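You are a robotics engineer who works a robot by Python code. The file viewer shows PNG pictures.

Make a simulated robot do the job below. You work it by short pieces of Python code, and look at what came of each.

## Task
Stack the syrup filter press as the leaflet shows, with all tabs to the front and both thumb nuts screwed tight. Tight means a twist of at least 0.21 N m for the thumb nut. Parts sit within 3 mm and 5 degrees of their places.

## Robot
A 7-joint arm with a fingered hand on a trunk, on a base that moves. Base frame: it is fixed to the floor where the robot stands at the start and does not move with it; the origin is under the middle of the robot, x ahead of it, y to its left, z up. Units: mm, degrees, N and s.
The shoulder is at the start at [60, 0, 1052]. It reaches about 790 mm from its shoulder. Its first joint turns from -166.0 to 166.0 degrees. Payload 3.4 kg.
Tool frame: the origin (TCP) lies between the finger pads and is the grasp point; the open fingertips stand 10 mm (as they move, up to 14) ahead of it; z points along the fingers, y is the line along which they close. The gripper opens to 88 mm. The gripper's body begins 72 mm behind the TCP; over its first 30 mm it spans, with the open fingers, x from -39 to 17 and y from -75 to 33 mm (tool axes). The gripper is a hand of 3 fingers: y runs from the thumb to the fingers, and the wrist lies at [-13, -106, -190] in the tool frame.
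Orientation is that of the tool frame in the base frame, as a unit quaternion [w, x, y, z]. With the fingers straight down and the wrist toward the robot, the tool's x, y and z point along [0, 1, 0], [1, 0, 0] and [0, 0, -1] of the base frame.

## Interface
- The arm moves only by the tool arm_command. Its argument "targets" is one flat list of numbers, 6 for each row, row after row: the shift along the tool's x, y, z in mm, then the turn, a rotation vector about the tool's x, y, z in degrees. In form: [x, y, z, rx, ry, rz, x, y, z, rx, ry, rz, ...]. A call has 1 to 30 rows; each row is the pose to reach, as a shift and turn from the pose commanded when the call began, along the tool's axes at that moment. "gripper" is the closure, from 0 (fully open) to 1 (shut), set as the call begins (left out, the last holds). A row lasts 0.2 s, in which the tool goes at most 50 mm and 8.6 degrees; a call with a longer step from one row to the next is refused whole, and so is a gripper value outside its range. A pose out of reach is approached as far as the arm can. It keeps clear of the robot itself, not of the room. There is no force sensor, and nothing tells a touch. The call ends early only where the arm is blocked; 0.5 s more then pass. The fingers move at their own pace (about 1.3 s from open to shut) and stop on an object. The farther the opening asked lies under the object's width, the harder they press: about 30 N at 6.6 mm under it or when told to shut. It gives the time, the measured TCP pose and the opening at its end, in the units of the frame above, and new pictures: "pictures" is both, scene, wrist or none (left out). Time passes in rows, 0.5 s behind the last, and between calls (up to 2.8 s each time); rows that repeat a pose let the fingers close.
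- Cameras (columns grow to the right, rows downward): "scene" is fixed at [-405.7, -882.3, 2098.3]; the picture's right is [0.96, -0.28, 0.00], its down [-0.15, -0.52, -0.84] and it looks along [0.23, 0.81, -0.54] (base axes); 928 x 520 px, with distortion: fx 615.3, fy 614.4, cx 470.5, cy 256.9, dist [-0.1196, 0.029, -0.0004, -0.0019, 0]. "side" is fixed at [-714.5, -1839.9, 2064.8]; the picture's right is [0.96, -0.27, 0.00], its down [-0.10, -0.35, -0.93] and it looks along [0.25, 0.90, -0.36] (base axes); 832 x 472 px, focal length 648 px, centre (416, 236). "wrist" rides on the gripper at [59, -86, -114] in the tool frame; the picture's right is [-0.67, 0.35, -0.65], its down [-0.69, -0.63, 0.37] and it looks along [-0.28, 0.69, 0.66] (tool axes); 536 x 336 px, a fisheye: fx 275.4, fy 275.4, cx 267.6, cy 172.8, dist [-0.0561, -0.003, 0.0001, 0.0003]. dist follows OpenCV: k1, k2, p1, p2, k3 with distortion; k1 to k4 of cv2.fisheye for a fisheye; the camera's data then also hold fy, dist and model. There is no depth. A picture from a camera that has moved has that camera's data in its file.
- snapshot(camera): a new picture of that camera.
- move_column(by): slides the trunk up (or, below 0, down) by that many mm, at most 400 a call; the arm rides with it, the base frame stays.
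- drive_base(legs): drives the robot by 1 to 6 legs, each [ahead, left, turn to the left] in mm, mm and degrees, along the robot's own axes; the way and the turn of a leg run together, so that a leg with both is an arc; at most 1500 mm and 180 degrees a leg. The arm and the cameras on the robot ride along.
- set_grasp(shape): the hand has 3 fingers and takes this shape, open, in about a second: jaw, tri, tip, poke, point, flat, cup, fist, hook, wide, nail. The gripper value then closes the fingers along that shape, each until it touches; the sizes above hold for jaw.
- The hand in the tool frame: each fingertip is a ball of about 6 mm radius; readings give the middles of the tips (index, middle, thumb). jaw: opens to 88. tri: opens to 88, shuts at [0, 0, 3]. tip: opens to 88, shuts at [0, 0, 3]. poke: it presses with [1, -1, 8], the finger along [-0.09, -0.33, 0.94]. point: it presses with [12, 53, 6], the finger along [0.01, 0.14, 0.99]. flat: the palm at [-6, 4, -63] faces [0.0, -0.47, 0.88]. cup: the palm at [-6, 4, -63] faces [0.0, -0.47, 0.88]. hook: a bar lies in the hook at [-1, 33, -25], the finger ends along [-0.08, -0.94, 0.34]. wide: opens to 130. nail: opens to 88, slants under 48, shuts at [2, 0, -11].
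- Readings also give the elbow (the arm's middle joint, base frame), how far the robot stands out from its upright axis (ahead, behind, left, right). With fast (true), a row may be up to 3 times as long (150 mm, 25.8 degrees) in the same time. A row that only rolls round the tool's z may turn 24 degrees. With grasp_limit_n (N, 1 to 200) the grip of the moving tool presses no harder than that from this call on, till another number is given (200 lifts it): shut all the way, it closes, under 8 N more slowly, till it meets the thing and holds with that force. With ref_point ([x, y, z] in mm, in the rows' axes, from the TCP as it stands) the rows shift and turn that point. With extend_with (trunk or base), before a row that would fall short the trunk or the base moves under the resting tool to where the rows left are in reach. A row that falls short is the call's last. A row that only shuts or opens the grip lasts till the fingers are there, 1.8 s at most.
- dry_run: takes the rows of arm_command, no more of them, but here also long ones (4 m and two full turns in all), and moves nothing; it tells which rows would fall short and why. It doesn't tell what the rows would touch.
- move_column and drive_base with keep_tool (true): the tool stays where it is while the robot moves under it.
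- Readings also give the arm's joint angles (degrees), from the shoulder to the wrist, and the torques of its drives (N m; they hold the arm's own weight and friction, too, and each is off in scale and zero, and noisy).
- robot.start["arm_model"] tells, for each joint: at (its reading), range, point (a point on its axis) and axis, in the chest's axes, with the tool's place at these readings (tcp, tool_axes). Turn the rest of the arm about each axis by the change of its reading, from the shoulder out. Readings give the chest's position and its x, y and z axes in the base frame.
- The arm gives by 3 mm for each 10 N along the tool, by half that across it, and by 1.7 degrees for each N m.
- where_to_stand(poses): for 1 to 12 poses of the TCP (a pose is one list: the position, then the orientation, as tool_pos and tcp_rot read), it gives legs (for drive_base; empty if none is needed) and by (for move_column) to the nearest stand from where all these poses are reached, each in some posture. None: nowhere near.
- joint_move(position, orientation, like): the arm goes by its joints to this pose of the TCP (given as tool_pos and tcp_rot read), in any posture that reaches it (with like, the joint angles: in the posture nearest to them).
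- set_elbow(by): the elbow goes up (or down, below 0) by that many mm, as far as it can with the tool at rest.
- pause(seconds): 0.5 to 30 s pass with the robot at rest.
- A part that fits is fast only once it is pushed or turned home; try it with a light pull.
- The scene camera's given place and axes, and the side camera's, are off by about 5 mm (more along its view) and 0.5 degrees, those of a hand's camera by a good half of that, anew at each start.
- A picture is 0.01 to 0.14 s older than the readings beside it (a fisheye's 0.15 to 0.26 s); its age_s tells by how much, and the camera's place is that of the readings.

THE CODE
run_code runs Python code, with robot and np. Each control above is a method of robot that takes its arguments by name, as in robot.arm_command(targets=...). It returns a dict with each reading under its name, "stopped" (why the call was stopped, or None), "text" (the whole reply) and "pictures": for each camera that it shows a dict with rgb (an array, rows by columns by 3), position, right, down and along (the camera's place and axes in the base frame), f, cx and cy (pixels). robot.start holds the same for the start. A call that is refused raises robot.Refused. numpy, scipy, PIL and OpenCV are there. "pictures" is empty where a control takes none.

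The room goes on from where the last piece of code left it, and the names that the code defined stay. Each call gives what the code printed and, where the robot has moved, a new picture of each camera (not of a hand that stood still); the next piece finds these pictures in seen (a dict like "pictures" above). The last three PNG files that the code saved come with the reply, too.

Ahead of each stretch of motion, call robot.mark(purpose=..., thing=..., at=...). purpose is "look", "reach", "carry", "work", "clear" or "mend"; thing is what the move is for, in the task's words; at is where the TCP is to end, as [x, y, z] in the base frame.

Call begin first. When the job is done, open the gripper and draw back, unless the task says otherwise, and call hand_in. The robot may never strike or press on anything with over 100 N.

Request:
begin()

```text
The code runs in /workdir/runs/start0.
clock: 0.0
tool_pos: [128.3, 382.7, 1094.5]
tcp_rot: [0.001, 0.707, 0.707, 0.0]
grip_width: 87.7
shape: jaw
fingertips: [[4.7, 49.2, 1.7], [-8.4, 49.7, 2.8], [0.4, -50.3, 0.9]]
joint angles: [-90.0, 5.6, 5.9, 95.0, -37.5, 85.1, 101.1]
joint torques: [-0.11, -5.71, 0.25, -5.35, -0.51, 0.06, 0.03]
elbow: [59.1, 58.5, 1308.1]
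trunk travel left (down, up): [-525.0, 65.0]
robot x, y, heading: [1.0, -1.1, -0.1]
stands out: [245.0, 245.0, 460.0, 236.0]
chest position: [-0.8, 1.0, 1051.1]
chest axes: [[1.0, 0.0, 0.0009], [0.0, 1.0, -0.0011], [-0.0009, 0.0011, 1.0]]
at 0 s; pictures: scene, wrist, side
```

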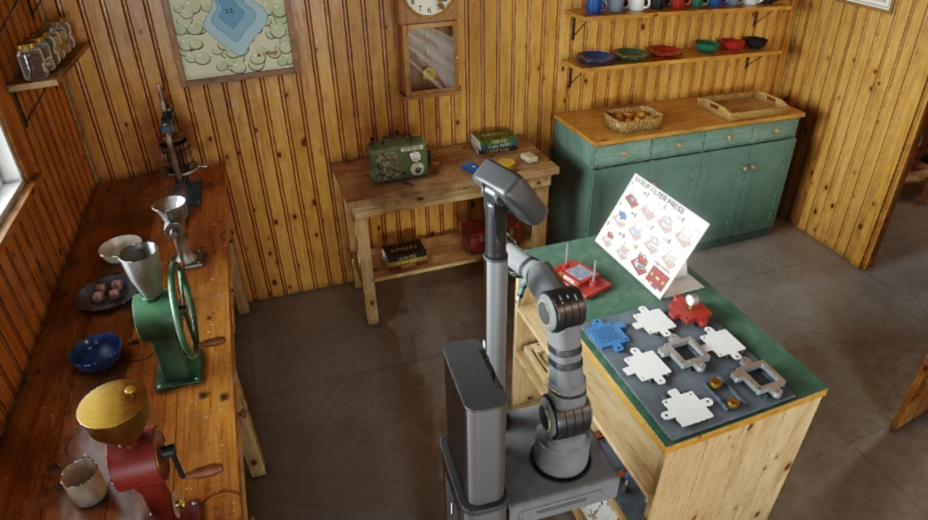

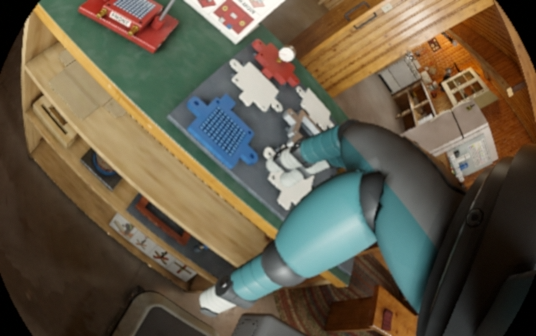

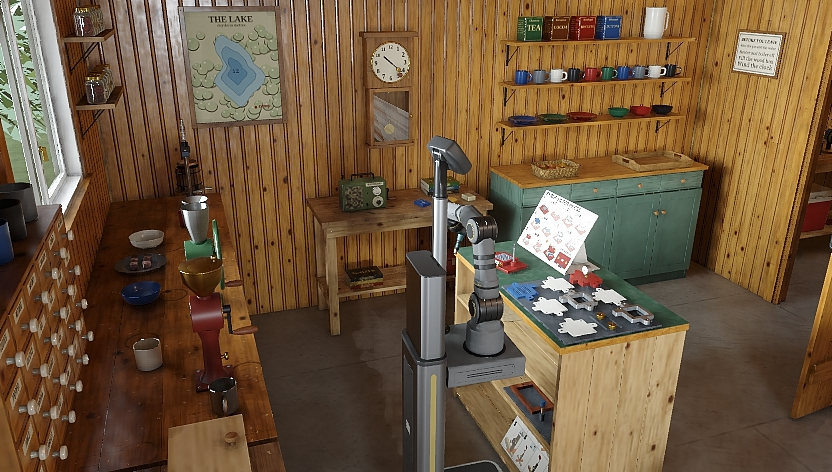

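```python
from PIL import Image
import cv2, json
s=robot.start
print(s.keys())
for k,v in s.items():
    if k not in('pictures','text'): print(k,v)
for k,p in s['pictures'].items():
    print(k,{a:b for a,b in p.items() if a!='rgb'})
def crop(p,box,sc,name):
    im=Image.fromarray(p['rgb'] if isinstance(p,dict) else p).crop(box)
    im=im.resize((int(im.width*sc),int(im.height*sc)),Image.LANCZOS); im.save(name)
crop(s['pictures']['scene'],(580,160,730,310),7,'a.png')
crop(s['pictures']['scene'],(540,230,840,450),4,'b.png')
crop(s['pictures']['side'],(490,180,700,350),5,'c.png')
```

```text
dict_keys(['stopped', 'text', 'clock', 'tool_pos', 'tcp_rot', 'grip_width', 'shape', 'fingertips', 'joint angles', 'joint torques', 'elbow', 'trunk travel left (down, up)', 'robot x, y, heading', 'stands out', 'chest position', 'chest axes', 'pictures', 'arm_model'])
stopped None
clock 0.0
tool_pos [128.3, 382.7, 1094.5]
tcp_rot [0.001, 0.707, 0.707, 0.0]
grip_width 87.7
shape jaw
fingertips [[4.7, 49.2, 1.7], [-8.4, 49.7, 2.8], [0.4, -50.3, 0.9]]
joint angles [-90.0, 5.6, 5.9, 95.0, -37.5, 85.1, 101.1]
joint torques [-0.11, -5.71, 0.25, -5.35, -0.51, 0.06, 0.03]
elbow [59.1, 58.5, 1308.1]
trunk travel left (down, up) [-525.0, 65.0]
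robot x, y, heading [1.0, -1.1, -0.1]
stands out [245.0, 245.0, 460.0, 236.0]
chest position [-0.8, 1.0, 1051.1]
chest axes [[1.0, 0.0, 0.0009], [0.0, 1.0, -0.0011], [-0.0009, 0.0011, 1.0]]
arm_model {'at': [-90.03, 5.59, 5.87, 95.0, -37.5, 85.14, 101.11], 'range': [[-164.0, 164.0], [-84.0, 118.0], [-147.0, 147.0], [2.0, 147.0], [-164.0, 164.0], [-115.0, 115.0], [-172.0, 172.0]], 'point': [[60.8, -1.0, -153.2], [61.0, -1.2, 0.3], [61.0, 6.4, 78.1], [57.7, 57.8, 256.2], [47.2, 161.3, 271.8], [25.6, 367.8, 233.3], [67.6, 367.9, 177.4]], 'axis': [[-0.0009, 0.0011, -1.0], [-1.0, -0.0005, 0.0009], [0.0009, 0.0962, 0.9954], [-0.9947, -0.1022, 0.0108], [-0.1025, 0.9779, -0.182], [-0.7842, -0.192, -0.5901], [0.6011, 0.0008, -0.7992]], 'slides': [False, False, False, False, False, False, False], 'tcp': [131.3, 380.7, 43.4], 'tool_axes': [[0.0001, 1.0, 0.0011], [1.0, -0.0001, -0.0009], [-0.0009, 0.0011, -1.0]]}
scene {'position': array([-405.7, -882.3, 2098.3]), 'right': array([ 0.9605, -0.2782,  0.    ]), 'down': array([-0.1514, -0.5228, -0.8389]), 'along': array([ 0.2333,  0.8058, -0.5443]), 'f': 615.3, 'cx': 470.5, 'cy': 256.9, 'fy': 614.4, 'dist': array([-0.1196,  0.029 , -0.0004, -0.0019,  0.    ]), 'model': 'radial', 'age_s': 0.111}
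wrist {'position': array([  43. ,  443.1, 1209. ]), 'right': array([ 0.3489, -0.6697,  0.6557]), 'down': array([-0.6286, -0.6861, -0.3663]), 'along': array([ 0.6952, -0.2844, -0.6603]), 'f': 275.4, 'cx': 267.6, 'cy': 172.8, 'fy': 275.4, 'dist': array([-0.0561, -0.003 ,  0.0001,  0.0003]), 'model': 'fisheye', 'age_s': 0.175}
side {'position': array([ -714.5, -1839.9,  2064.8]), 'right': array([ 0.9625, -0.2714,  0.    ]), 'down': array([-0.0974, -0.3454, -0.9334]), 'along': array([ 0.2533,  0.8983, -0.3589]), 'f': 648.4, 'cx': 416.0, 'cy': 236.0, 'age_s': 0.113}
at 0 s; pictures: a.png, b.png, c.png
```

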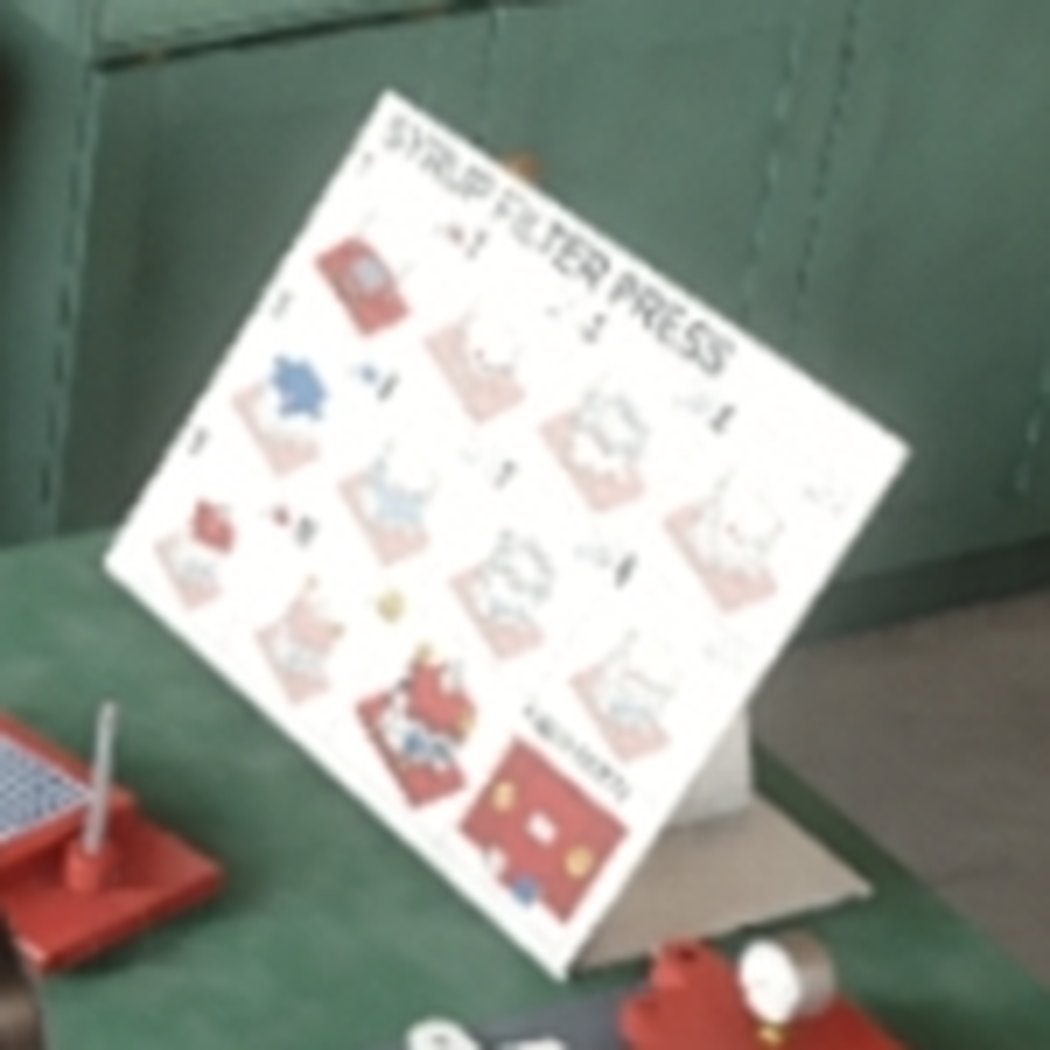

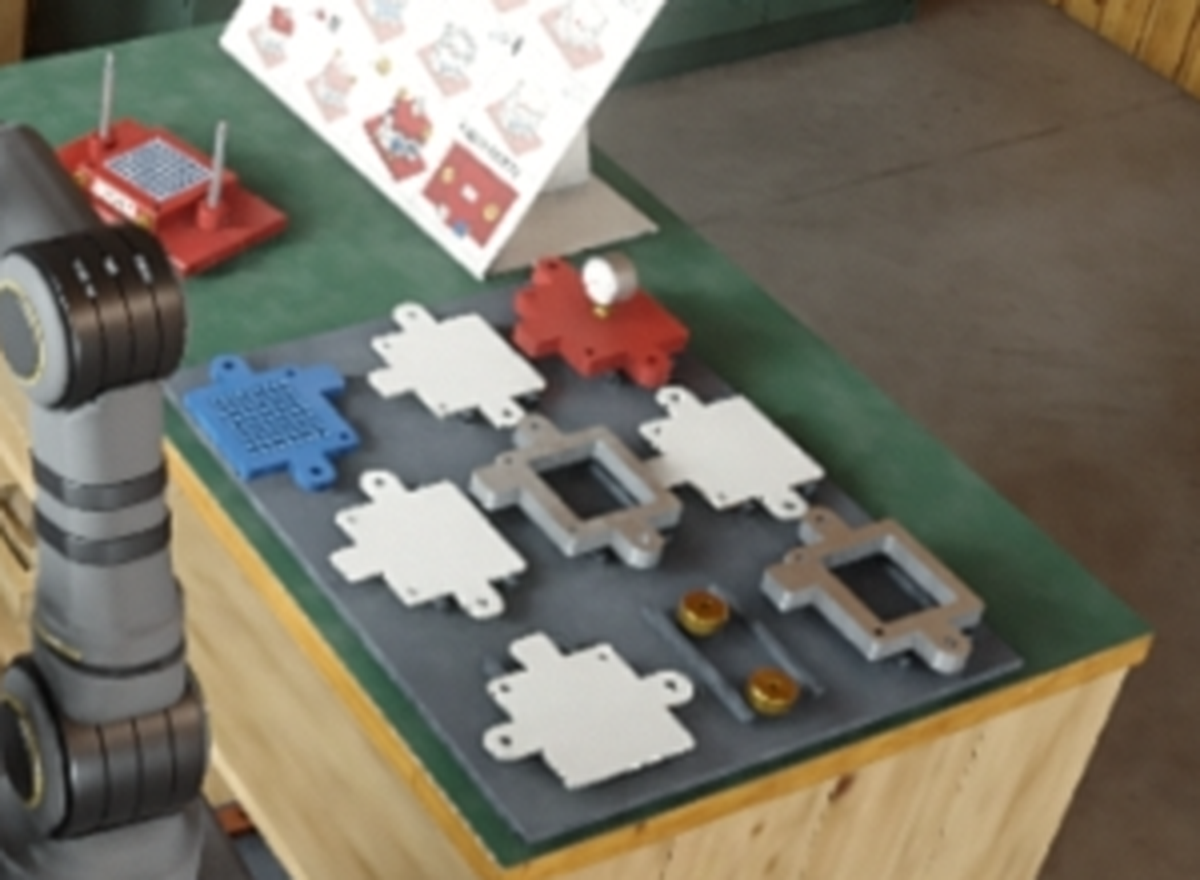

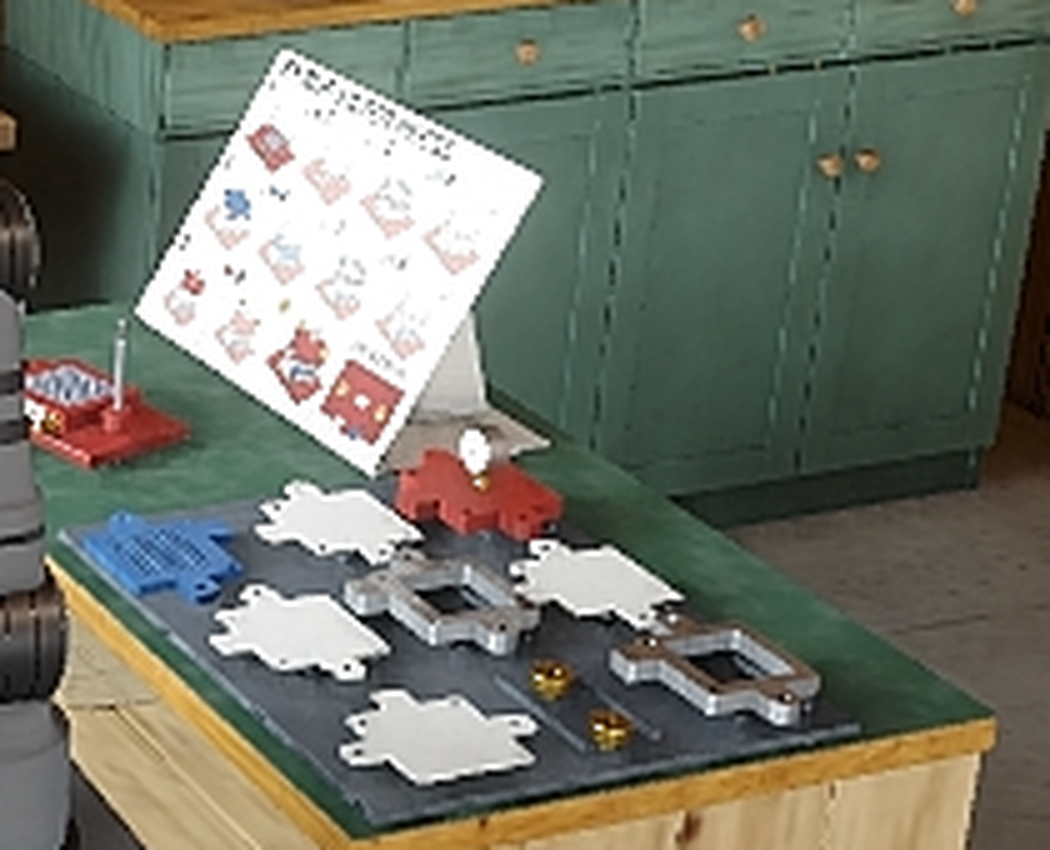

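```python
from scipy.spatial.transform import Rotation as Rot
from scipy.optimize import least_squares
def camR(p): return np.stack([p['right'],p['down'],p['along']],0).astype(float)
def Kof(p): return np.array([[p['f'],0,p['cx']],[0,p.get('fy',p['f']),p['cy']],[0,0,1.]])
def proj(p,X):
    X=np.atleast_2d(np.array(X,float)); c=(X-p['position'])@camR(p).T
    m=p.get('model')
    if m=='fisheye':
        r=np.hypot(c[:,0],c[:,1]); th=np.arctan2(r,c[:,2]); k=p['dist']
        td=th*(1+k[0]*th**2+k[1]*th**4+k[2]*th**6+k[3]*th**8)
        x=c[:,0]/np.maximum(r,1e-9)*td; y=c[:,1]/np.maximum(r,1e-9)*td
    else:
        x=c[:,0]/c[:,2]; y=c[:,1]/c[:,2]
        if m=='radial':
            k1,k2,p1,p2,k3=p['dist']; r2=x*x+y*y; d=1+k1*r2+k2*r2**2+k3*r2**3
            x,y=x*d+2*p1*x*y+p2*(r2+2*x*x), y*d+p1*(r2+2*y*y)+2*p2*x*y
    return np.stack([p['f']*x+p['cx'],p.get('fy',p['f'])*y+p['cy']],1)
def ray(p,uv):
    uv=np.atleast_2d(np.array(uv,float)); m=p.get('model')
    x=(uv[:,0]-p['cx'])/p['f']; y=(uv[:,1]-p['cy'])/p.get('fy',p['f'])
    if m=='fisheye':
        td=np.hypot(x,y); th=td.copy(); k=p['dist']
        for i in range(30):
            th=td/(1+k[0]*th**2+k[1]*th**4+k[2]*th**6+k[3]*th**8)
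        c=np.stack([x/np.maximum(td,1e-9)*np.sin(th),y/np.maximum(td,1e-9)*np.sin(th),np.cos(th)],1)
    else:
        if m=='radial':
            u=cv2.undistortPoints(uv.reshape(-1,1,2),Kof(p),np.array(p['dist'])).reshape(-1,2); x,y=u[:,0],u[:,1]
        c=np.stack([x,y,np.ones_like(x)],1); c/=np.linalg.norm(c,axis=1)[:,None]
    return c@camR(p)
def onz(p,uv,z):
    d=ray(p,uv); t=(z-p['position'][2])/d[:,2]; return p['position']+d*t[:,None]
def tri(obs):
    A=np.zeros((3,3));b=np.zeros(3)
    for p,uv in obs:
        d=ray(p,uv)[0]; M=np.eye(3)-np.outer(d,d); A+=M; b+=M@p['position']
    X=np.linalg.solve(A,b)
    return X,[np.round(proj(p,X)[0]-uv,1).tolist() for p,uv in obs]
P0=s['pictures']; sc,sd,wr=P0['scene'],P0['side'],P0['wrist']
np.set_printoptions(precision=2,suppress=True,linewidth=160)
B=lambda x,y:(540+(x+.5)/4-.5,230+(y+.5)/4-.5)
C=lambda x,y:(490+(x+.5)/5-.5,180+(y+.5)/5-.5)
for n,a,b in [('corner R',B(1152,636),C(995,718)),('mat corner R',B(1023,660),C(858,724)),('mat near',B(530,840),C(372,820)),('nut1',B(703,606),C(550,673)),('nut2',B(772,686),C(608,724)),('rod top',B(222,124),C(122,322)),('leaf bot',B(483,279),C(373,476)),('leaf botL',B(221,42),C(134,315)),('gauge',B(600,280),C(472,450)),('basecorner',B(287,215),C(187,428))]:
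    print(n,*tri([(sc,a),(sd,b)]))
crop(wr,(60,0,360,220),4,'a.png')
```

```text
corner R [882.49 -24.84 879.61] [[-3.8, 2.3], [2.7, -1.9]]
mat corner R [764.98 -20.34 889.36] [[-4.1, 2.2], [2.9, -1.8]]
mat near [352.71 -44.27 884.01] [[-5.4, 1.7], [3.7, -1.4]]
nut1 [564.43  82.25 907.5 ] [[-4.2, 1.9], [2.9, -1.5]]
nut2 [567.67   5.08 904.14] [[-4.4, 1.9], [3.0, -1.6]]
rod top [ 424.49  582.19 1016.61] [[-3.1, 1.3], [2.2, -1.0]]
leaf bot [625.5  477.72 891.44] [[-3.5, 1.7], [2.5, -1.3]]
leaf botL [570.95 863.94 901.76] [[-3.4, 1.5], [2.5, -1.2]]
gauge [657.14 374.8  957.14] [[-3.5, 1.9], [2.5, -1.5]]
basecorner [502.04 593.88 902.33] [[-3.6, 1.5], [2.7, -1.2]]
at 0 s; pictures: a.png
```

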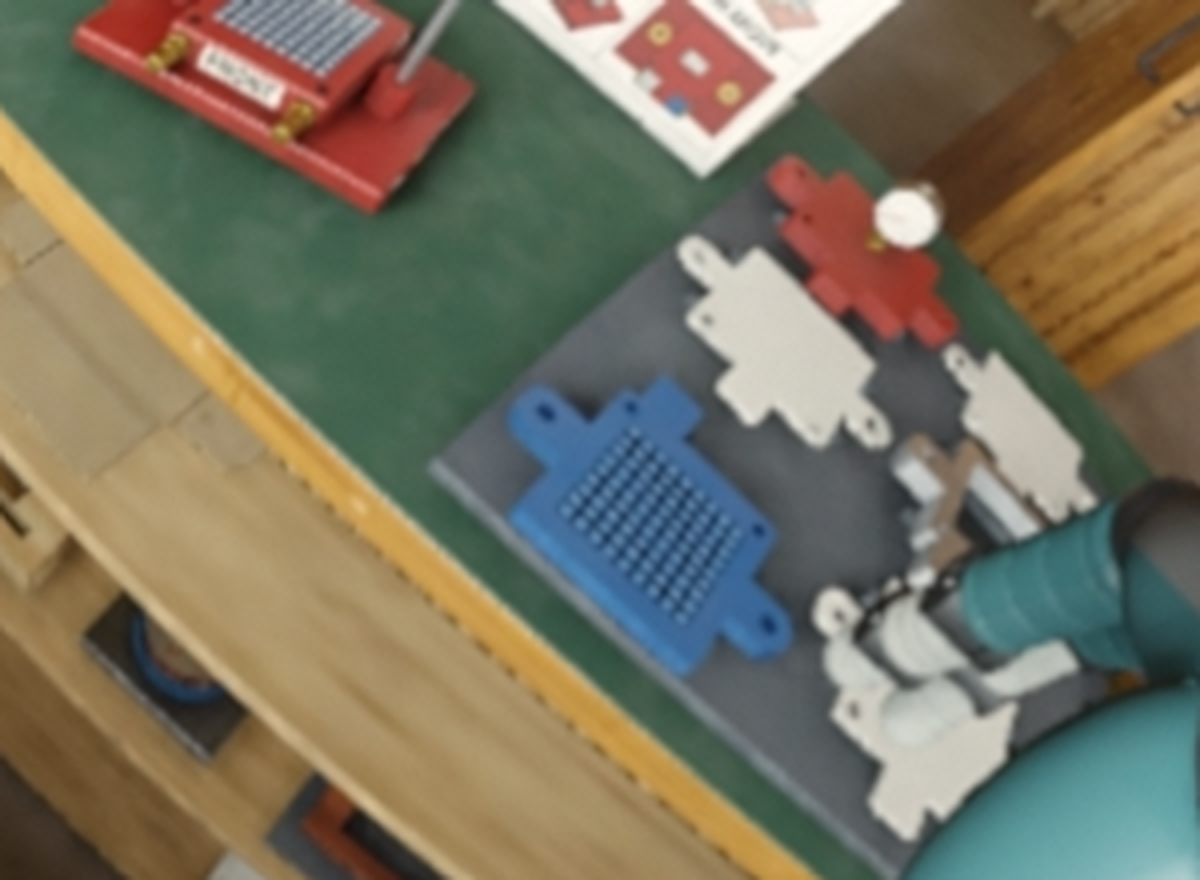

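```python
A=lambda x,y:(60+(x+.5)/4-.5,0+(y+.5)/4-.5)
L=[('leaf bot',B(483,279),C(373,476),A(705,177)),('gauge',B(598,280),C(472,450),A(907,217)),('basecorner',B(287,215),C(187,428),A(474,88)),('basecornerF',B(188,270),C(92,460),A(377,205)),('matL',B(163,380),C(60,535),A(431,462)),('blue hole R',B(316,470),C(203,585),A(767,625)),('blue hole L',B(228,367),C(123,520),A(546,413)),('pap hole R',B(508,414),C(398,553),A(872,427)),('pap hole L',B(410,314),C(298,490),A(698,257)),('pap2 hole L',B(378,481),C(254,593),A(835,613))]
for n,a,b,c in L:
    print(n,*tri([(sc,a),(wr,c)]),*tri([(sc,a),(sd,b),(wr,c)]))
def rect(p,z,x0,x1,y0,y1,res=1.0):
    # image: up = +x, left = +y
    xs=np.arange(x1,x0,-res); ys=np.arange(y1,y0,-res)
    Y,X=np.meshgrid(ys,xs); W=np.stack([X.ravel(),Y.ravel(),np.full(X.size,z)],1)
    uv=proj(p,W).reshape(X.shape+(2,)).astype(np.float32)
    return cv2.remap(p['rgb'],uv[...,0],uv[...,1],cv2.INTER_CUBIC)
def grid(im,x0,x1,y0,y1,res,step=50):
    im=im.copy()
    for x in np.arange(np.ceil(x0/step)*step,x1,step):
        r=int(round((x1-x)/res)); cv2.line(im,(0,r),(12,r),(255,255,0),1); cv2.putText(im,str(int(x)),(14,r+4),0,0.4,(255,255,0),1)
        for y in np.arange(np.ceil(y0/step)*step,y1,step):
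            c=int(round((y1-y)/res)); cv2.drawMarker(im,(c,r),(255,255,0),cv2.MARKER_CROSS,5,1)
    for y in np.arange(np.ceil(y0/step)*step,y1,step):
        c=int(round((y1-y)/res)); cv2.putText(im,str(int(y)),(c-12,12),0,0.4,(255,255,0),1)
    return im
def srect(p,z,x0,x1,y0,y1,res,name,step=50):
    Image.fromarray(grid(rect(p,z,x0,x1,y0,y1,res),x0,x1,y0,y1,res,step)).save(name)
srect(sc,900,280,900,-100,900,0.8,'a.png')
```

```text
leaf bot [689.42 544.94 839.11] [[0.1, -0.6], [-0.3, 0.8]] [664.4  538.02 853.08] [[-4.5, -1.5], [3.2, 0.1], [0.4, 1.7]]
gauge [716.65 433.05 913.5 ] [[0.2, -0.9], [-0.4, 1.0]] [695.83 430.76 921.99] [[-4.4, -1.5], [3.2, -0.1], [0.1, 1.9]]
basecorner [564.32 672.45 845.13] [[0.1, -0.6], [-0.3, 0.9]] [535.74 656.64 865.18] [[-4.4, -1.5], [3.0, 0.2], [0.6, 1.7]]
basecornerF [449.84 633.13 833.54] [[-0.1, 0.1], [0.1, -0.1]] [422.11 615.75 860.29] [[-4.5, -1.9], [2.7, 1.1], [1.7, 0.9]]
matL [365.58 504.19 829.34] [[-0.7, 0.7], [1.0, -1.4]] [344.1  496.71 850.9 ] [[-5.1, -1.8], [3.4, 1.0], [1.5, 1.1]]
blue hole R [414.93 338.52 859.67] [[-0.6, 0.7], [0.7, -1.1]] [400.74 339.35 870.92] [[-4.4, -1.4], [2.9, 0.9], [1.2, 0.6]]
blue hole L [413.32 483.02 851.31] [[-0.0, 0.0], [-0.0, 0.0]] [392.82 477.59 868.68] [[-4.5, -2.0], [3.3, 0.7], [0.6, 2.0]]
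pap hole R [593.87 353.91 861.28] [[-0.1, 0.1], [0.1, -0.1]] [581.88 353.81 869.71] [[-2.9, -1.2], [1.9, 0.8], [0.9, 0.4]]
pap hole L [588.53 498.75 856.26] [[0.1, -0.3], [-0.2, 0.5]] [566.05 493.49 870.17] [[-4.5, -1.5], [3.2, 0.4], [0.5, 1.6]]
pap2 hole L [454.55 312.69 860.78] [[-0.4, 0.5], [0.5, -0.8]] [437.69 314.31 871.89] [[-5.0, -1.5], [3.6, 0.6], [0.7, 1.2]]
at 0 s; pictures: a.png
```

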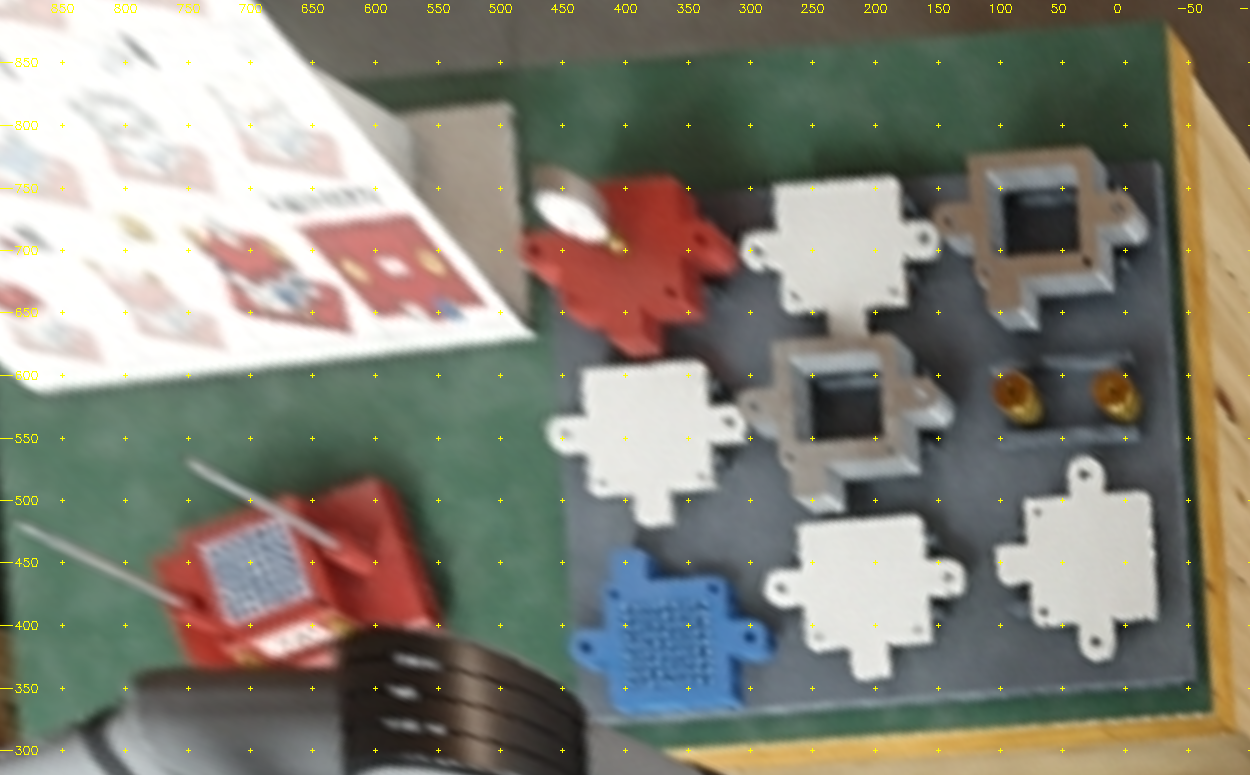

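```python
import copy
def adj(p,v):
    q=dict(p); R=Rot.from_rotvec(np.radians(v[3:6])).as_matrix()
    q['position']=p['position']+v[:3]
    for k in('right','down','along'): q[k]=R@p[k]
    return q
obs=[(n,a,b,c) for n,a,b,c in L]+[(n,a,b,None) for n,a,b in [('corner R',B(1152,636),C(995,718)),('mat corner R',B(1023,660),C(858,724)),('mat near',B(530,840),C(372,820)),('nut1',B(703,606),C(550,673)),('nut2',B(772,686),C(608,724)),('rod top',B(222,124),C(122,322)),('leaf botL',B(221,42),C(134,315)),('pD hole1',B(503,741),C(356,752)),('pD hole2',B(676,687),C(521,724)),('pB holeR',B(483,601),C(351,668))]]
X0=np.array([tri([(sc,a),(sd,b)]+([(wr,c)] if c else []))[0] for n,a,b,c in obs])
names=[o[0] for o in obs]
def res(v):
    cs=[adj(sc,v[:6]),adj(sd,v[6:12]),adj(wr,v[12:18])]; X=v[18:].reshape(-1,3); r=[]
    for o,x in zip(obs,X):
        for c,uv in zip(cs,o[1:]):
            if uv is not None: r+=list((proj(c,x)[0]-uv)/0.6)
    r+=list(v[:18]/np.array([5,5,5,.4,.4,.4]*2+[3,3,3,.25,.25,.25]))
    for grp in(['pap hole R','pap hole L','pap2 hole L','pD hole1','pD hole2','pB holeR'],['matL','mat corner R','mat near']):
        z=X[[names.index(g) for g in grp],2]; r+=list((z-z.mean())/1)
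    return np.array(r)
o=least_squares(res,np.r_[np.zeros(18),X0.ravel()])
print(o.cost,o.x[:18].reshape(3,6))
for n,x in zip(names,o.x[18:].reshape(-1,3)): print(n,x)
sc2=adj(sc,o.x[:6]); sd2=adj(sd,o.x[6:12])
srect(sc2,862,280,920,-60,900,0.8,'a.png')
am=s['arm_model']; q0=np.array(am['at']); JP=np.array(am['point']); JA=np.array(am['axis']); JA/=np.linalg.norm(JA,axis=1)[:,None]; RNG=np.array(am['range'])
T0=np.eye(4); T0[:3,:3]=np.array(am['tool_axes']).T; T0[:3,3]=am['tcp']
def fk(q,all=False):
    T=np.eye(4); pts=[];axs=[]
    for i in range(7):
        pts.append(T[:3,:3]@JP[i]+T[:3,3]); axs.append(T[:3,:3]@JA[i])
        R=Rot.from_rotvec(JA[i]*np.radians(q[i]-q0[i])).as_matrix(); M=np.eye(4); M[:3,:3]=R; M[:3,3]=JP[i]-R@JP[i]; T=T@M
    T=T@T0
    return (T,np.array(pts),np.array(axs)) if all else T
print(fk(q0)); print(fk(np.zeros(7),True))
print(T0[:3,:3].T@JA[6], T0[:3,:3].T@(JP[6]-T0[:3,3]))
```

```text
17.254645009176134 [[-3.24  2.58  0.84  0.49  0.44  0.18]
 [ 1.44 -1.07 -0.19 -0.01 -0.24  0.03]
 [ 0.65 -0.54 -0.23  0.    0.01 -0.02]]
leaf bot [655.1  539.46 860.69]
gauge [687.41 433.75 928.14]
basecorner [525.89 655.35 874.53]
basecornerF [412.42 614.59 869.02]
matL [335.97 497.46 860.52]
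blue hole R [393.1  343.29 877.58]
blue hole L [385.28 479.15 877.64]
pap hole R [571.17 357.11 876.92]
pap hole L [557.48 495.33 877.38]
pap2 hole L [431.51 318.73 877.55]
corner R [910.98  13.69 853.43]
mat corner R [793.63  20.38 860.88]
mat near [367.9   -9.95 860.85]
nut1 [585.32 122.22 883.25]
nut2 [587.47  41.65 880.97]
rod top [450.68 652.25 986.37]
leaf botL [610.88 961.87 859.27]
pD hole1 [386.27  58.68 877.26]
pD hole2 [526.61  64.86 877.24]
pB holeR [443.03 180.68 877.22]
[[  0.    1.   -0.  131.3]
 [  1.   -0.    0.  380.7]
 [  0.   -0.   -1.   43.4]
 [  0.    0.    0.    1. ]]
(array([[  0.  ,  -0.8 ,   0.6 ,  91.25],
       [  1.  ,  -0.  ,  -0.  ,  10.62],
       [  0.  ,   0.6 ,   0.8 , 786.6 ],
       [  0.  ,   0.  ,   0.  ,   1.  ]]), array([[  60.8 ,   -1.  , -153.2 ],
       [  60.91,   -1.23,    0.3 ],
       [  61.05,   -1.25,   78.47],
       [  95.4 ,   -1.52,  260.66],
       [  61.2 ,   -1.59,  360.14],
       [  61.45,   -1.83,  571.31],
       [  61.46,   -1.88,  641.23]]), array([[-0.,  0., -1.],
       [ 0.,  1.,  0.],
       [ 0., -0.,  1.],
       [ 0.,  1.,  0.],
       [ 0., -0.,  1.],
       [ 0.,  1.,  0.],
       [ 0., -0.,  1.]]))
[-0.   0.6  0.8] [ -12.66  -63.82 -133.96]
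at 0 s; pictures: a.png
```

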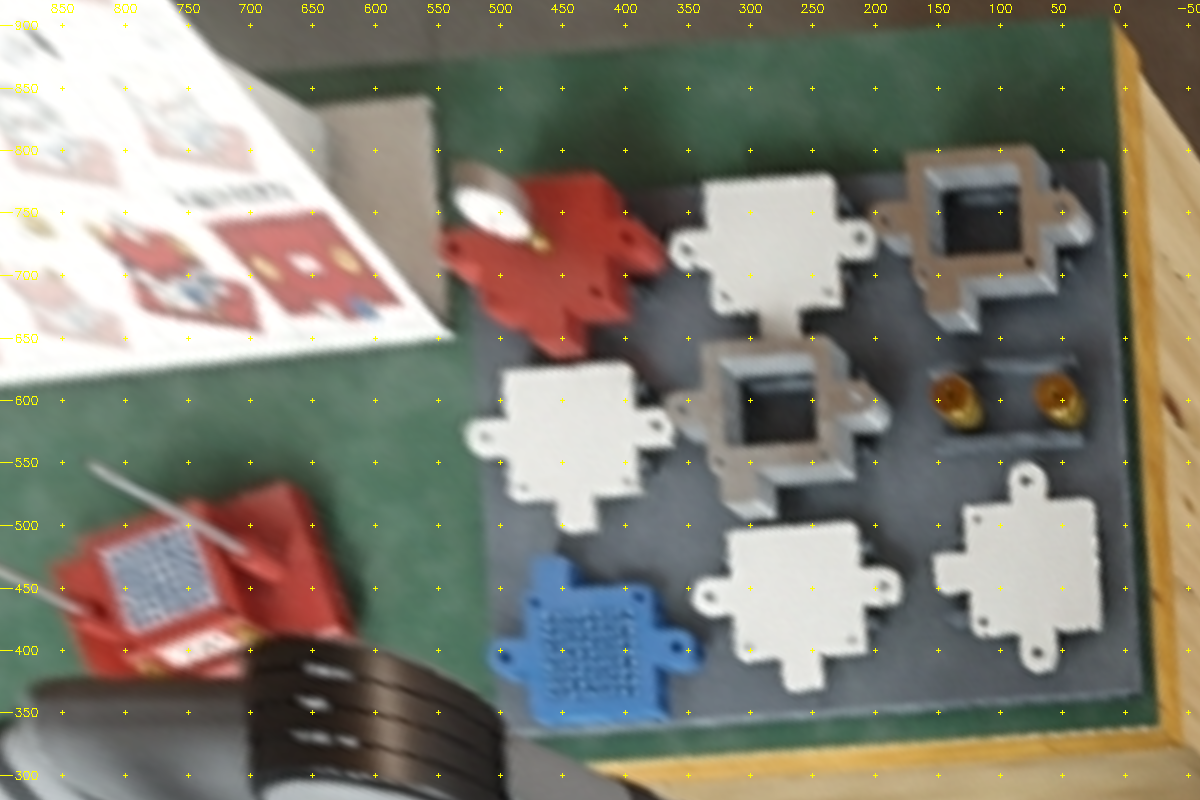

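```python
def Rz(a): return Rot.from_euler('z',a,degrees=True).as_matrix()
RD=np.array([[0,1,0],[1,0,0],[0,0,-1.]])
def Ry_(yaw): return Rz(yaw)@RD
def quat(R): x,y,z,w=Rot.from_matrix(R).as_quat(); return [float(w),float(x),float(y),float(z)]
def q2R(q): return Rot.from_quat([q[1],q[2],q[3],q[0]]).as_matrix()
def ik(pos,R,chest,qi,w=0.02):
    def r(q):
        T=fk(q); return np.r_[T[:3,3]+chest-pos, 5*np.degrees(Rot.from_matrix(T[:3,:3]@R.T).as_rotvec()), w*(q-qi)]
    o=least_squares(r,np.clip(qi,RNG[:,0]+.1,RNG[:,1]-.1),bounds=(RNG[:,0],RNG[:,1])); return o.x,np.linalg.norm(o.fun[:6])
poses={'A':([564,426,877],5),'B':([437,250,877],5),'C':([705,263,877],3),'D':([456,62,877],-88),'F1':([570,250,882],3),'F2':([722,90,882],3),'cap':([700,430,882],3),'blue':([389,411,877],3),'n1':([585,122,880],-30),'n2':([587,42,880],-40),'P':([430,718,1020],17),'Plow':([430,718,900],17)}
for yb in (230,450):
    print(yb)
    for k,(p,y) in poses.items():
        az=np.degrees(np.arctan2(p[1]-yb,p[0]-75))
        q,e=ik(np.array(p,float),Ry_(y),np.array([15,yb,1052.]),np.array([-az,40,0,80,0,30,0.]))
        print(k,np.round(q),round(e,1))
print(robot.where_to_stand(poses=[list(map(float,poses[k][0]))+quat(Ry_(poses[k][1])) for k in('A','F2','C','P','Plow')])['text'])
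print(robot.where_to_stand(poses=[list(map(float,poses[k][0]))+quat(Ry_(poses[k][1])) for k in poses])['text'])
```

```text
230
A [-45.  35. -25. 100.   1.  13.  23.] 0.0
B [ 20.   6.  20. 142. -20.  -4.  15.] 0.1
C [-1. 54.  1. 62.  0. 26. -2.] 0.0
D [-44.  44. -64. 114.   4.  34.  76.] 0.0
F1 [  3.  27.   4. 109.   0.   7.  -3.] 0.0
F2 [ 20.  68.  11.  37.   4.  40. -24.] 0.0
cap [-24.  63. -11.  47.  -3.  35.  21.] 0.0
blue [-39.   7.  -1. 140. -85.  20. 114.] 0.1
n1 [-13.  34. -27. 101.   1.  13.  24.] 0.0
n2 [ -3.  39. -26.  94.  -0.  16.  27.] 0.0
P [-71.  44. -21.  55. -12.  55.  47.] 0.0
Plow [-76.  53. -28.  66.  -7.  38.  51.] 0.0
450
A [ 23.  28.  18. 110.  -1.   7. -13.] 0.0
B [ 95.  35.  61. 122.  -9.  14. -43.] 0.0
C [ 26.  68.  14.  38.   5.  41. -31.] 0.0
D [  9.  47. -40.  88.  -3.  29.  57.] 0.0
F1 [ 54.  41.  33.  92.   1.  20. -38.] 0.0
F2 [ 36.  82.  13.  14.  13.  48. -46.] 69.3
cap [ 7. 53.  6. 64.  1. 26. -9.] 0.0
blue [   7.    0.   -8.  147.   95.   11. -111.] 13.9
n1 [37. 48.  4. 73.  1. 22. -6.] 0.0
n2 [39. 61. -0. 50.  0. 32.  0.] 0.0
P [-42.   3.  -0. 113. -27.  33.  43.] 0.0
Plow [-83.  22. -46. 121.  -3.  10.  30.] 0.0
legs: None
by: None
legs: None
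by: None
at 0 s; pictures: scene, wrist, side
```

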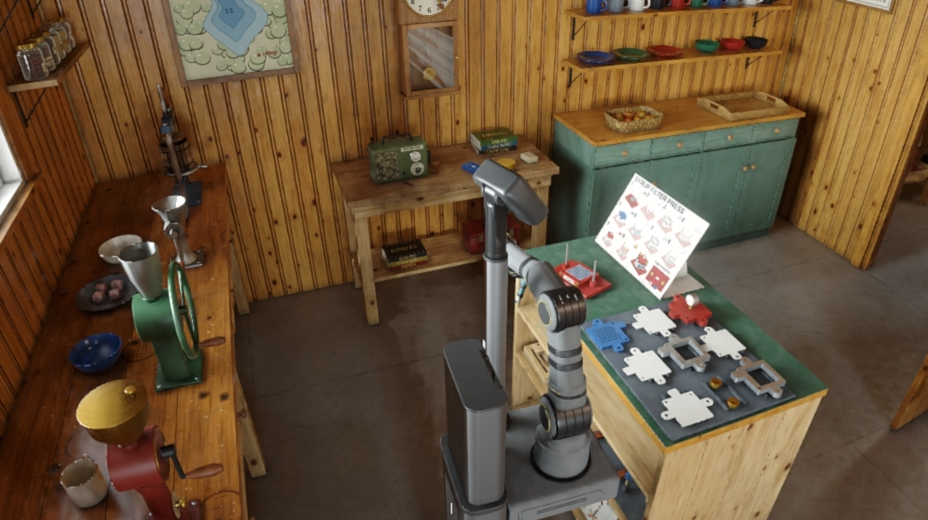

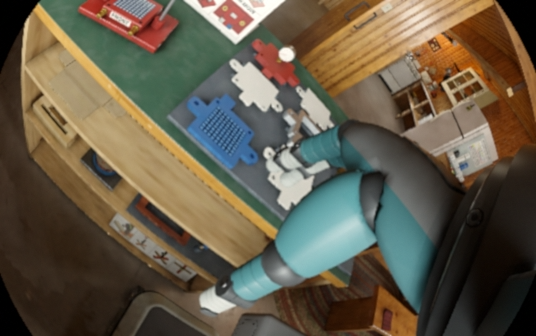

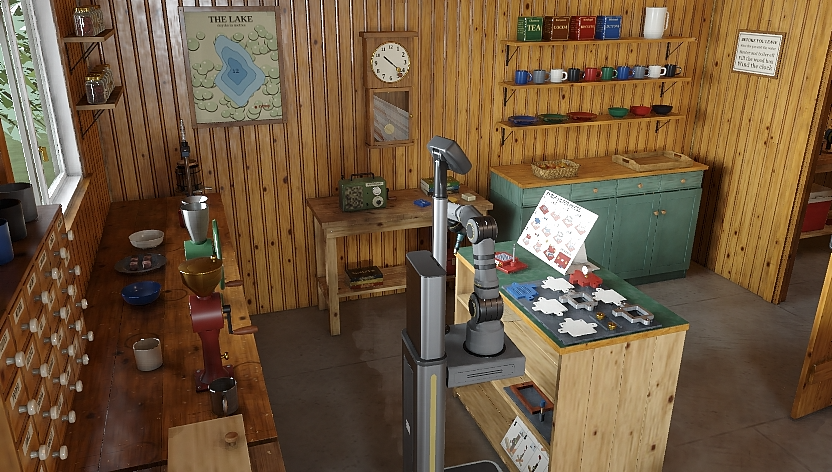

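```python
st=dict(s)
def cur(): return np.array(st['tool_pos'],float),q2R(st['tcp_rot'])
def row(p,R,p0,R0): return list(R0.T@(np.array(p,float)-p0))+list(np.degrees(Rot.from_matrix(R0.T@R).as_rotvec()))
for k in('A','F2','P','Plow','C'):
    print(k,robot.where_to_stand(poses=[list(map(float,poses[k][0]))+quat(Ry_(poses[k][1]))])['text'].replace('\n',' | '))
p0,R0=cur()
for p,y in [([707,-140,882],3),([415,488,1020],17),([415,488,900],17),([690,33,877],3),([685,200,882],3),([422,20,877],5)]:
    r=robot.dry_run(targets=[float(v) for v in row([p[0],p[1],1050],Ry_(y),p0,R0)+row(p,Ry_(y),p0,R0)])
    print(p,r['text'].replace('\n',' | '))
```

```text
A legs: [[0.0, 225.0, 0.0]] | by: 0.0
F2 legs: [[300.0, -300.0, 0.0]] | by: 0.0
P legs: [[0.0, 375.0, 0.0]] | by: 0.0
Plow legs: [[0.0, 300.0, 0.0]] | by: 0.0
C legs: [[0.0, 225.0, 0.0]] | by: 0.0
[707, -140, 882] would fall short: row 1, 2 (row 1: the arm is stretched; short by 29.0 mm and 0.0 degrees; another posture of the arm reaches the last pose; with extend_with the robot looks for a place from which the rows are in reach) | fingertips at the last pose, as now bent (base frame): [[757.0, -133.0, 879.0], [759.0, -147.0, 878.0], [659.0, -143.0, 880.0]]
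[415, 488, 1020] every row is in reach | fingertips at the last pose, as now bent (base frame): [[462.0, 506.0, 1018.0], [467.0, 493.0, 1017.0], [369.0, 473.0, 1019.0]]
[415, 488, 900] every row is in reach | fingertips at the last pose, as now bent (base frame): [[462.0, 507.0, 898.0], [467.0, 493.0, 897.0], [369.0, 473.0, 899.0]]
[690, 33, 877] every row is in reach | fingertips at the last pose, as now bent (base frame): [[740.0, 40.0, 874.0], [742.0, 26.0, 873.0], [642.0, 30.0, 875.0]]
[685, 200, 882] would fall short: row 1 (row 1: the arm is stretched; short by 10.0 mm and 0.0 degrees; another posture of the arm reaches the last pose; with extend_with the robot looks for a place from which the rows are in reach) | fingertips at the last pose, as now bent (base frame): [[735.0, 207.0, 879.0], [737.0, 193.0, 878.0], [637.0, 197.0, 880.0]]
[422, 20, 877] every row is in reach | fingertips at the last pose, as now bent (base frame): [[472.0, 29.0, 874.0], [474.0, 15.0, 873.0], [374.0, 15.0, 875.0]]
at 0 s; pictures: scene, wrist, side
```

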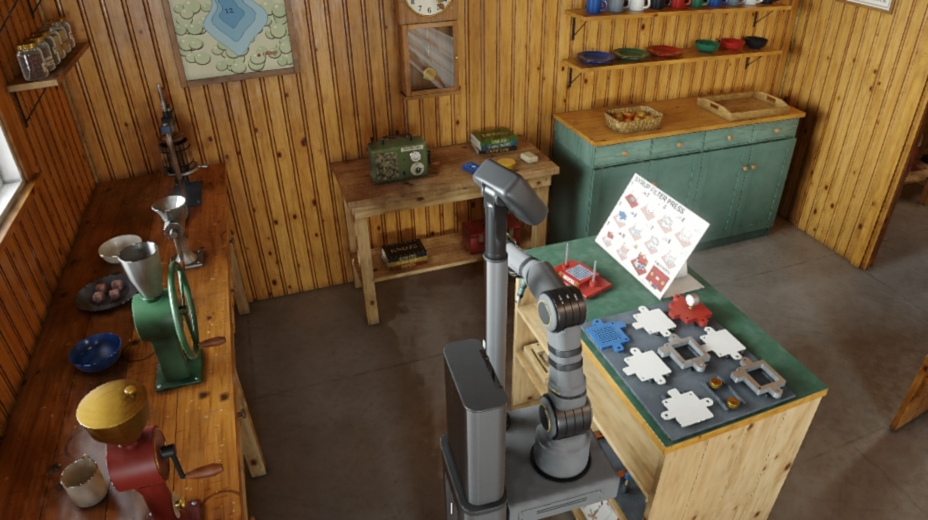

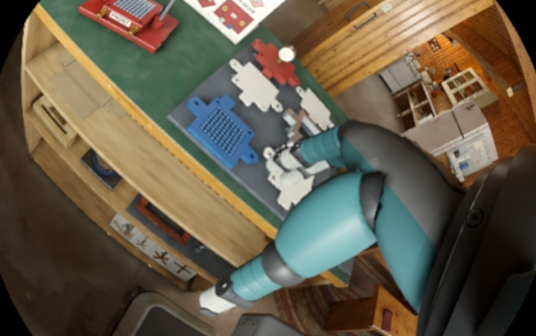

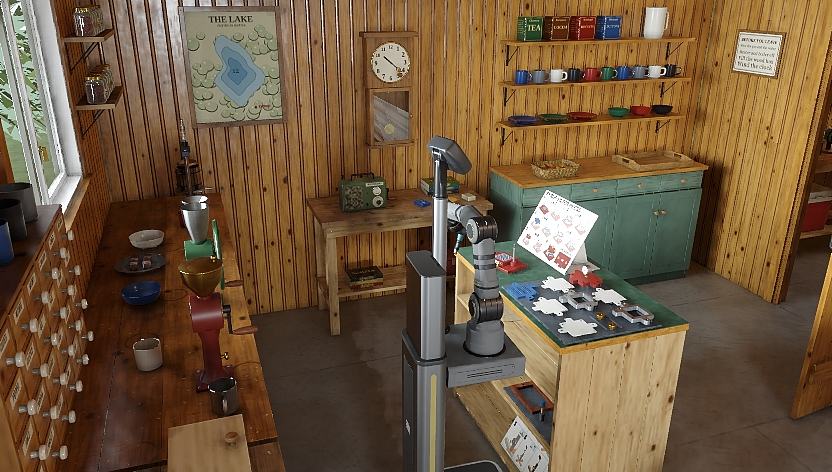

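```python
from scipy.spatial.transform import Slerp
LOG=[]; PICS=[]
def upd(r,tag=''):
    st.update({k:v for k,v in r.items() if k!='pictures'})
    LOG.append((tag,{k:v for k,v in r.items() if k not in('pictures','text')}))
    if r.get('pictures') and 'wrist' in r['pictures']: PICS.append((tag,r['pictures']['wrist'],cur()))
    R=q2R(st['tcp_rot']); e=Rot.from_matrix(R@RD.T).as_euler('ZYX',degrees=True)
    print(tag,'| t',st['clock'],'pos',st['tool_pos'],'ypr',np.round(e,1),'w',st['grip_width'],'q',st['joint angles'],'STOP' if r.get('stopped') else '',r.get('stopped') or '')
    return r
def path(wps,p0,R0,v=42,w=7.5,blend=40,ramp=2.0):
    # wps: list of (pos,R); corners rounded, speed ramped
    P=[np.array(p0,float)]+[np.array(p,float) for p,_ in wps]; Rs=Rot.from_matrix([R0]+[R for _,R in wps])
    seg=[max(np.linalg.norm(P[i+1]-P[i]),np.degrees((Rs[i+1]*Rs[i].inv()).magnitude())*v/w,1e-3) for i in range(len(P)-1)]
    S=np.r_[0,np.cumsum(seg)]; sl=Slerp(S,Rs); P=np.array(P)
    def at(u):
        u=min(max(u,0),S[-1]); p=np.array([np.interp(u,S,P[:,k]) for k in range(3)])
        for i in range(1,len(S)-1):
            b=min(blend,seg[i-1]/2,seg[i]/2)
            if abs(u-S[i])<b:
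                t=(u-S[i]+b)/(2*b); a=P[i]+(P[i-1]-P[i])*b/seg[i-1]; c=P[i]+(P[i+1]-P[i])*b/seg[i]
                p=(1-t)**2*a+2*t*(1-t)*P[i]+t*t*c
        return p,sl(u).as_matrix()
    n=int(np.ceil(S[-1]/v+ramp)); n=max(n,1)
    sp=np.array([min(1,(i+.7)/(ramp+.01),(n-i-.3)/(ramp+.01)) for i in range(n)]); u=np.cumsum(sp)/sp.sum()*S[-1]
    return [at(x) for x in u]
def go(wps,tag='',dry=False,pictures='wrist',v=42,w=7.5,blend=40,ramp=2.0,hold=0,**kw):
    p0,R0=cur(); pts=path(wps,p0,R0,v,w,blend,ramp); pts+=[pts[-1]]*hold
    assert len(pts)<=30,len(pts)
    t=[float(x) for p,R in pts for x in row(p,R,p0,R0)]
    d=robot.dry_run(targets=t)
    if dry or 'every row is in reach' not in d['text']:
        print('DRY',len(pts),d['text']); 
        if not dry: raise RuntimeError('unreachable')
        return d
    if pictures: kw['pictures']=pictures
    return upd(robot.arm_command(targets=t,**kw),tag)
robot.mark(purpose='reach',thing='first filter paper',at=[148,613,1094])
r=upd(robot.drive_base(legs=[[20,230,0]]),'drive'); print(r['text'])
r=upd(robot.set_grasp(shape='wide'),'wide'); print(r['fingertips'])
robot.mark(purpose='look',thing='leaflet and press base',at=[420,700,1030])
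r=go([([420,700,1030],Ry_(20))],'look1')
crop(r['pictures']['wrist'],(0,0,536,336),2.5,'a.png')
```

```text
drive | t 1.8 pos [149.5, 606.9, 1095.7] ypr [ 0.  -0.1 -0.1] w 87.8 q [-90.0, 5.3, 5.9, 95.2, -37.5, 85.2, 101.1]  
clock: 1.8
tool_pos: [149.5, 606.9, 1095.7]
tcp_rot: [0.001, 0.707, 0.707, 0.0]
grip_width: 87.8
shape: jaw
fingertips: [[4.7, 49.2, 1.7], [-8.4, 49.7, 2.8], [0.4, -50.3, 0.9]]
joint angles: [-90.0, 5.3, 5.9, 95.2, -37.5, 85.2, 101.1]
joint torques: [0.03, -5.2, 0.14, -5.57, -0.6, 0.07, -0.04]
elbow: [76.3, 281.7, 1305.9]
trunk travel left (down, up): [-525.0, 65.0]
robot x, y, heading: [16.8, 224.4, -0.1]
stands out: [247.0, 248.0, 458.0, 268.0]
chest position: [18.3, 227.2, 1051.6]
chest axes: [[1.0, -0.002, 0.001], [0.002, 1.0, -0.0001], [-0.001, 0.0001, 1.0]]
wide | t 2.7 pos [149.8, 608.3, 1093.1] ypr [ 0.  -0.1 -0.1] w 129.0 q [-90.0, 5.6, 5.9, 94.9, -37.6, 85.3, 101.1]  
[[5.4, 69.8, -12.0], [-9.0, 70.2, -9.7], [0.5, -70.1, -12.5]]
look1 | t 5.1 pos [419.9, 697.3, 1030.2] ypr [20.   0.2 -0.1] w 129.1 q [-60.0, 34.8, 0.0, 66.1, -28.9, 52.9, 52.2]
at 5 s; pictures: scene, wrist, side, a.png
```

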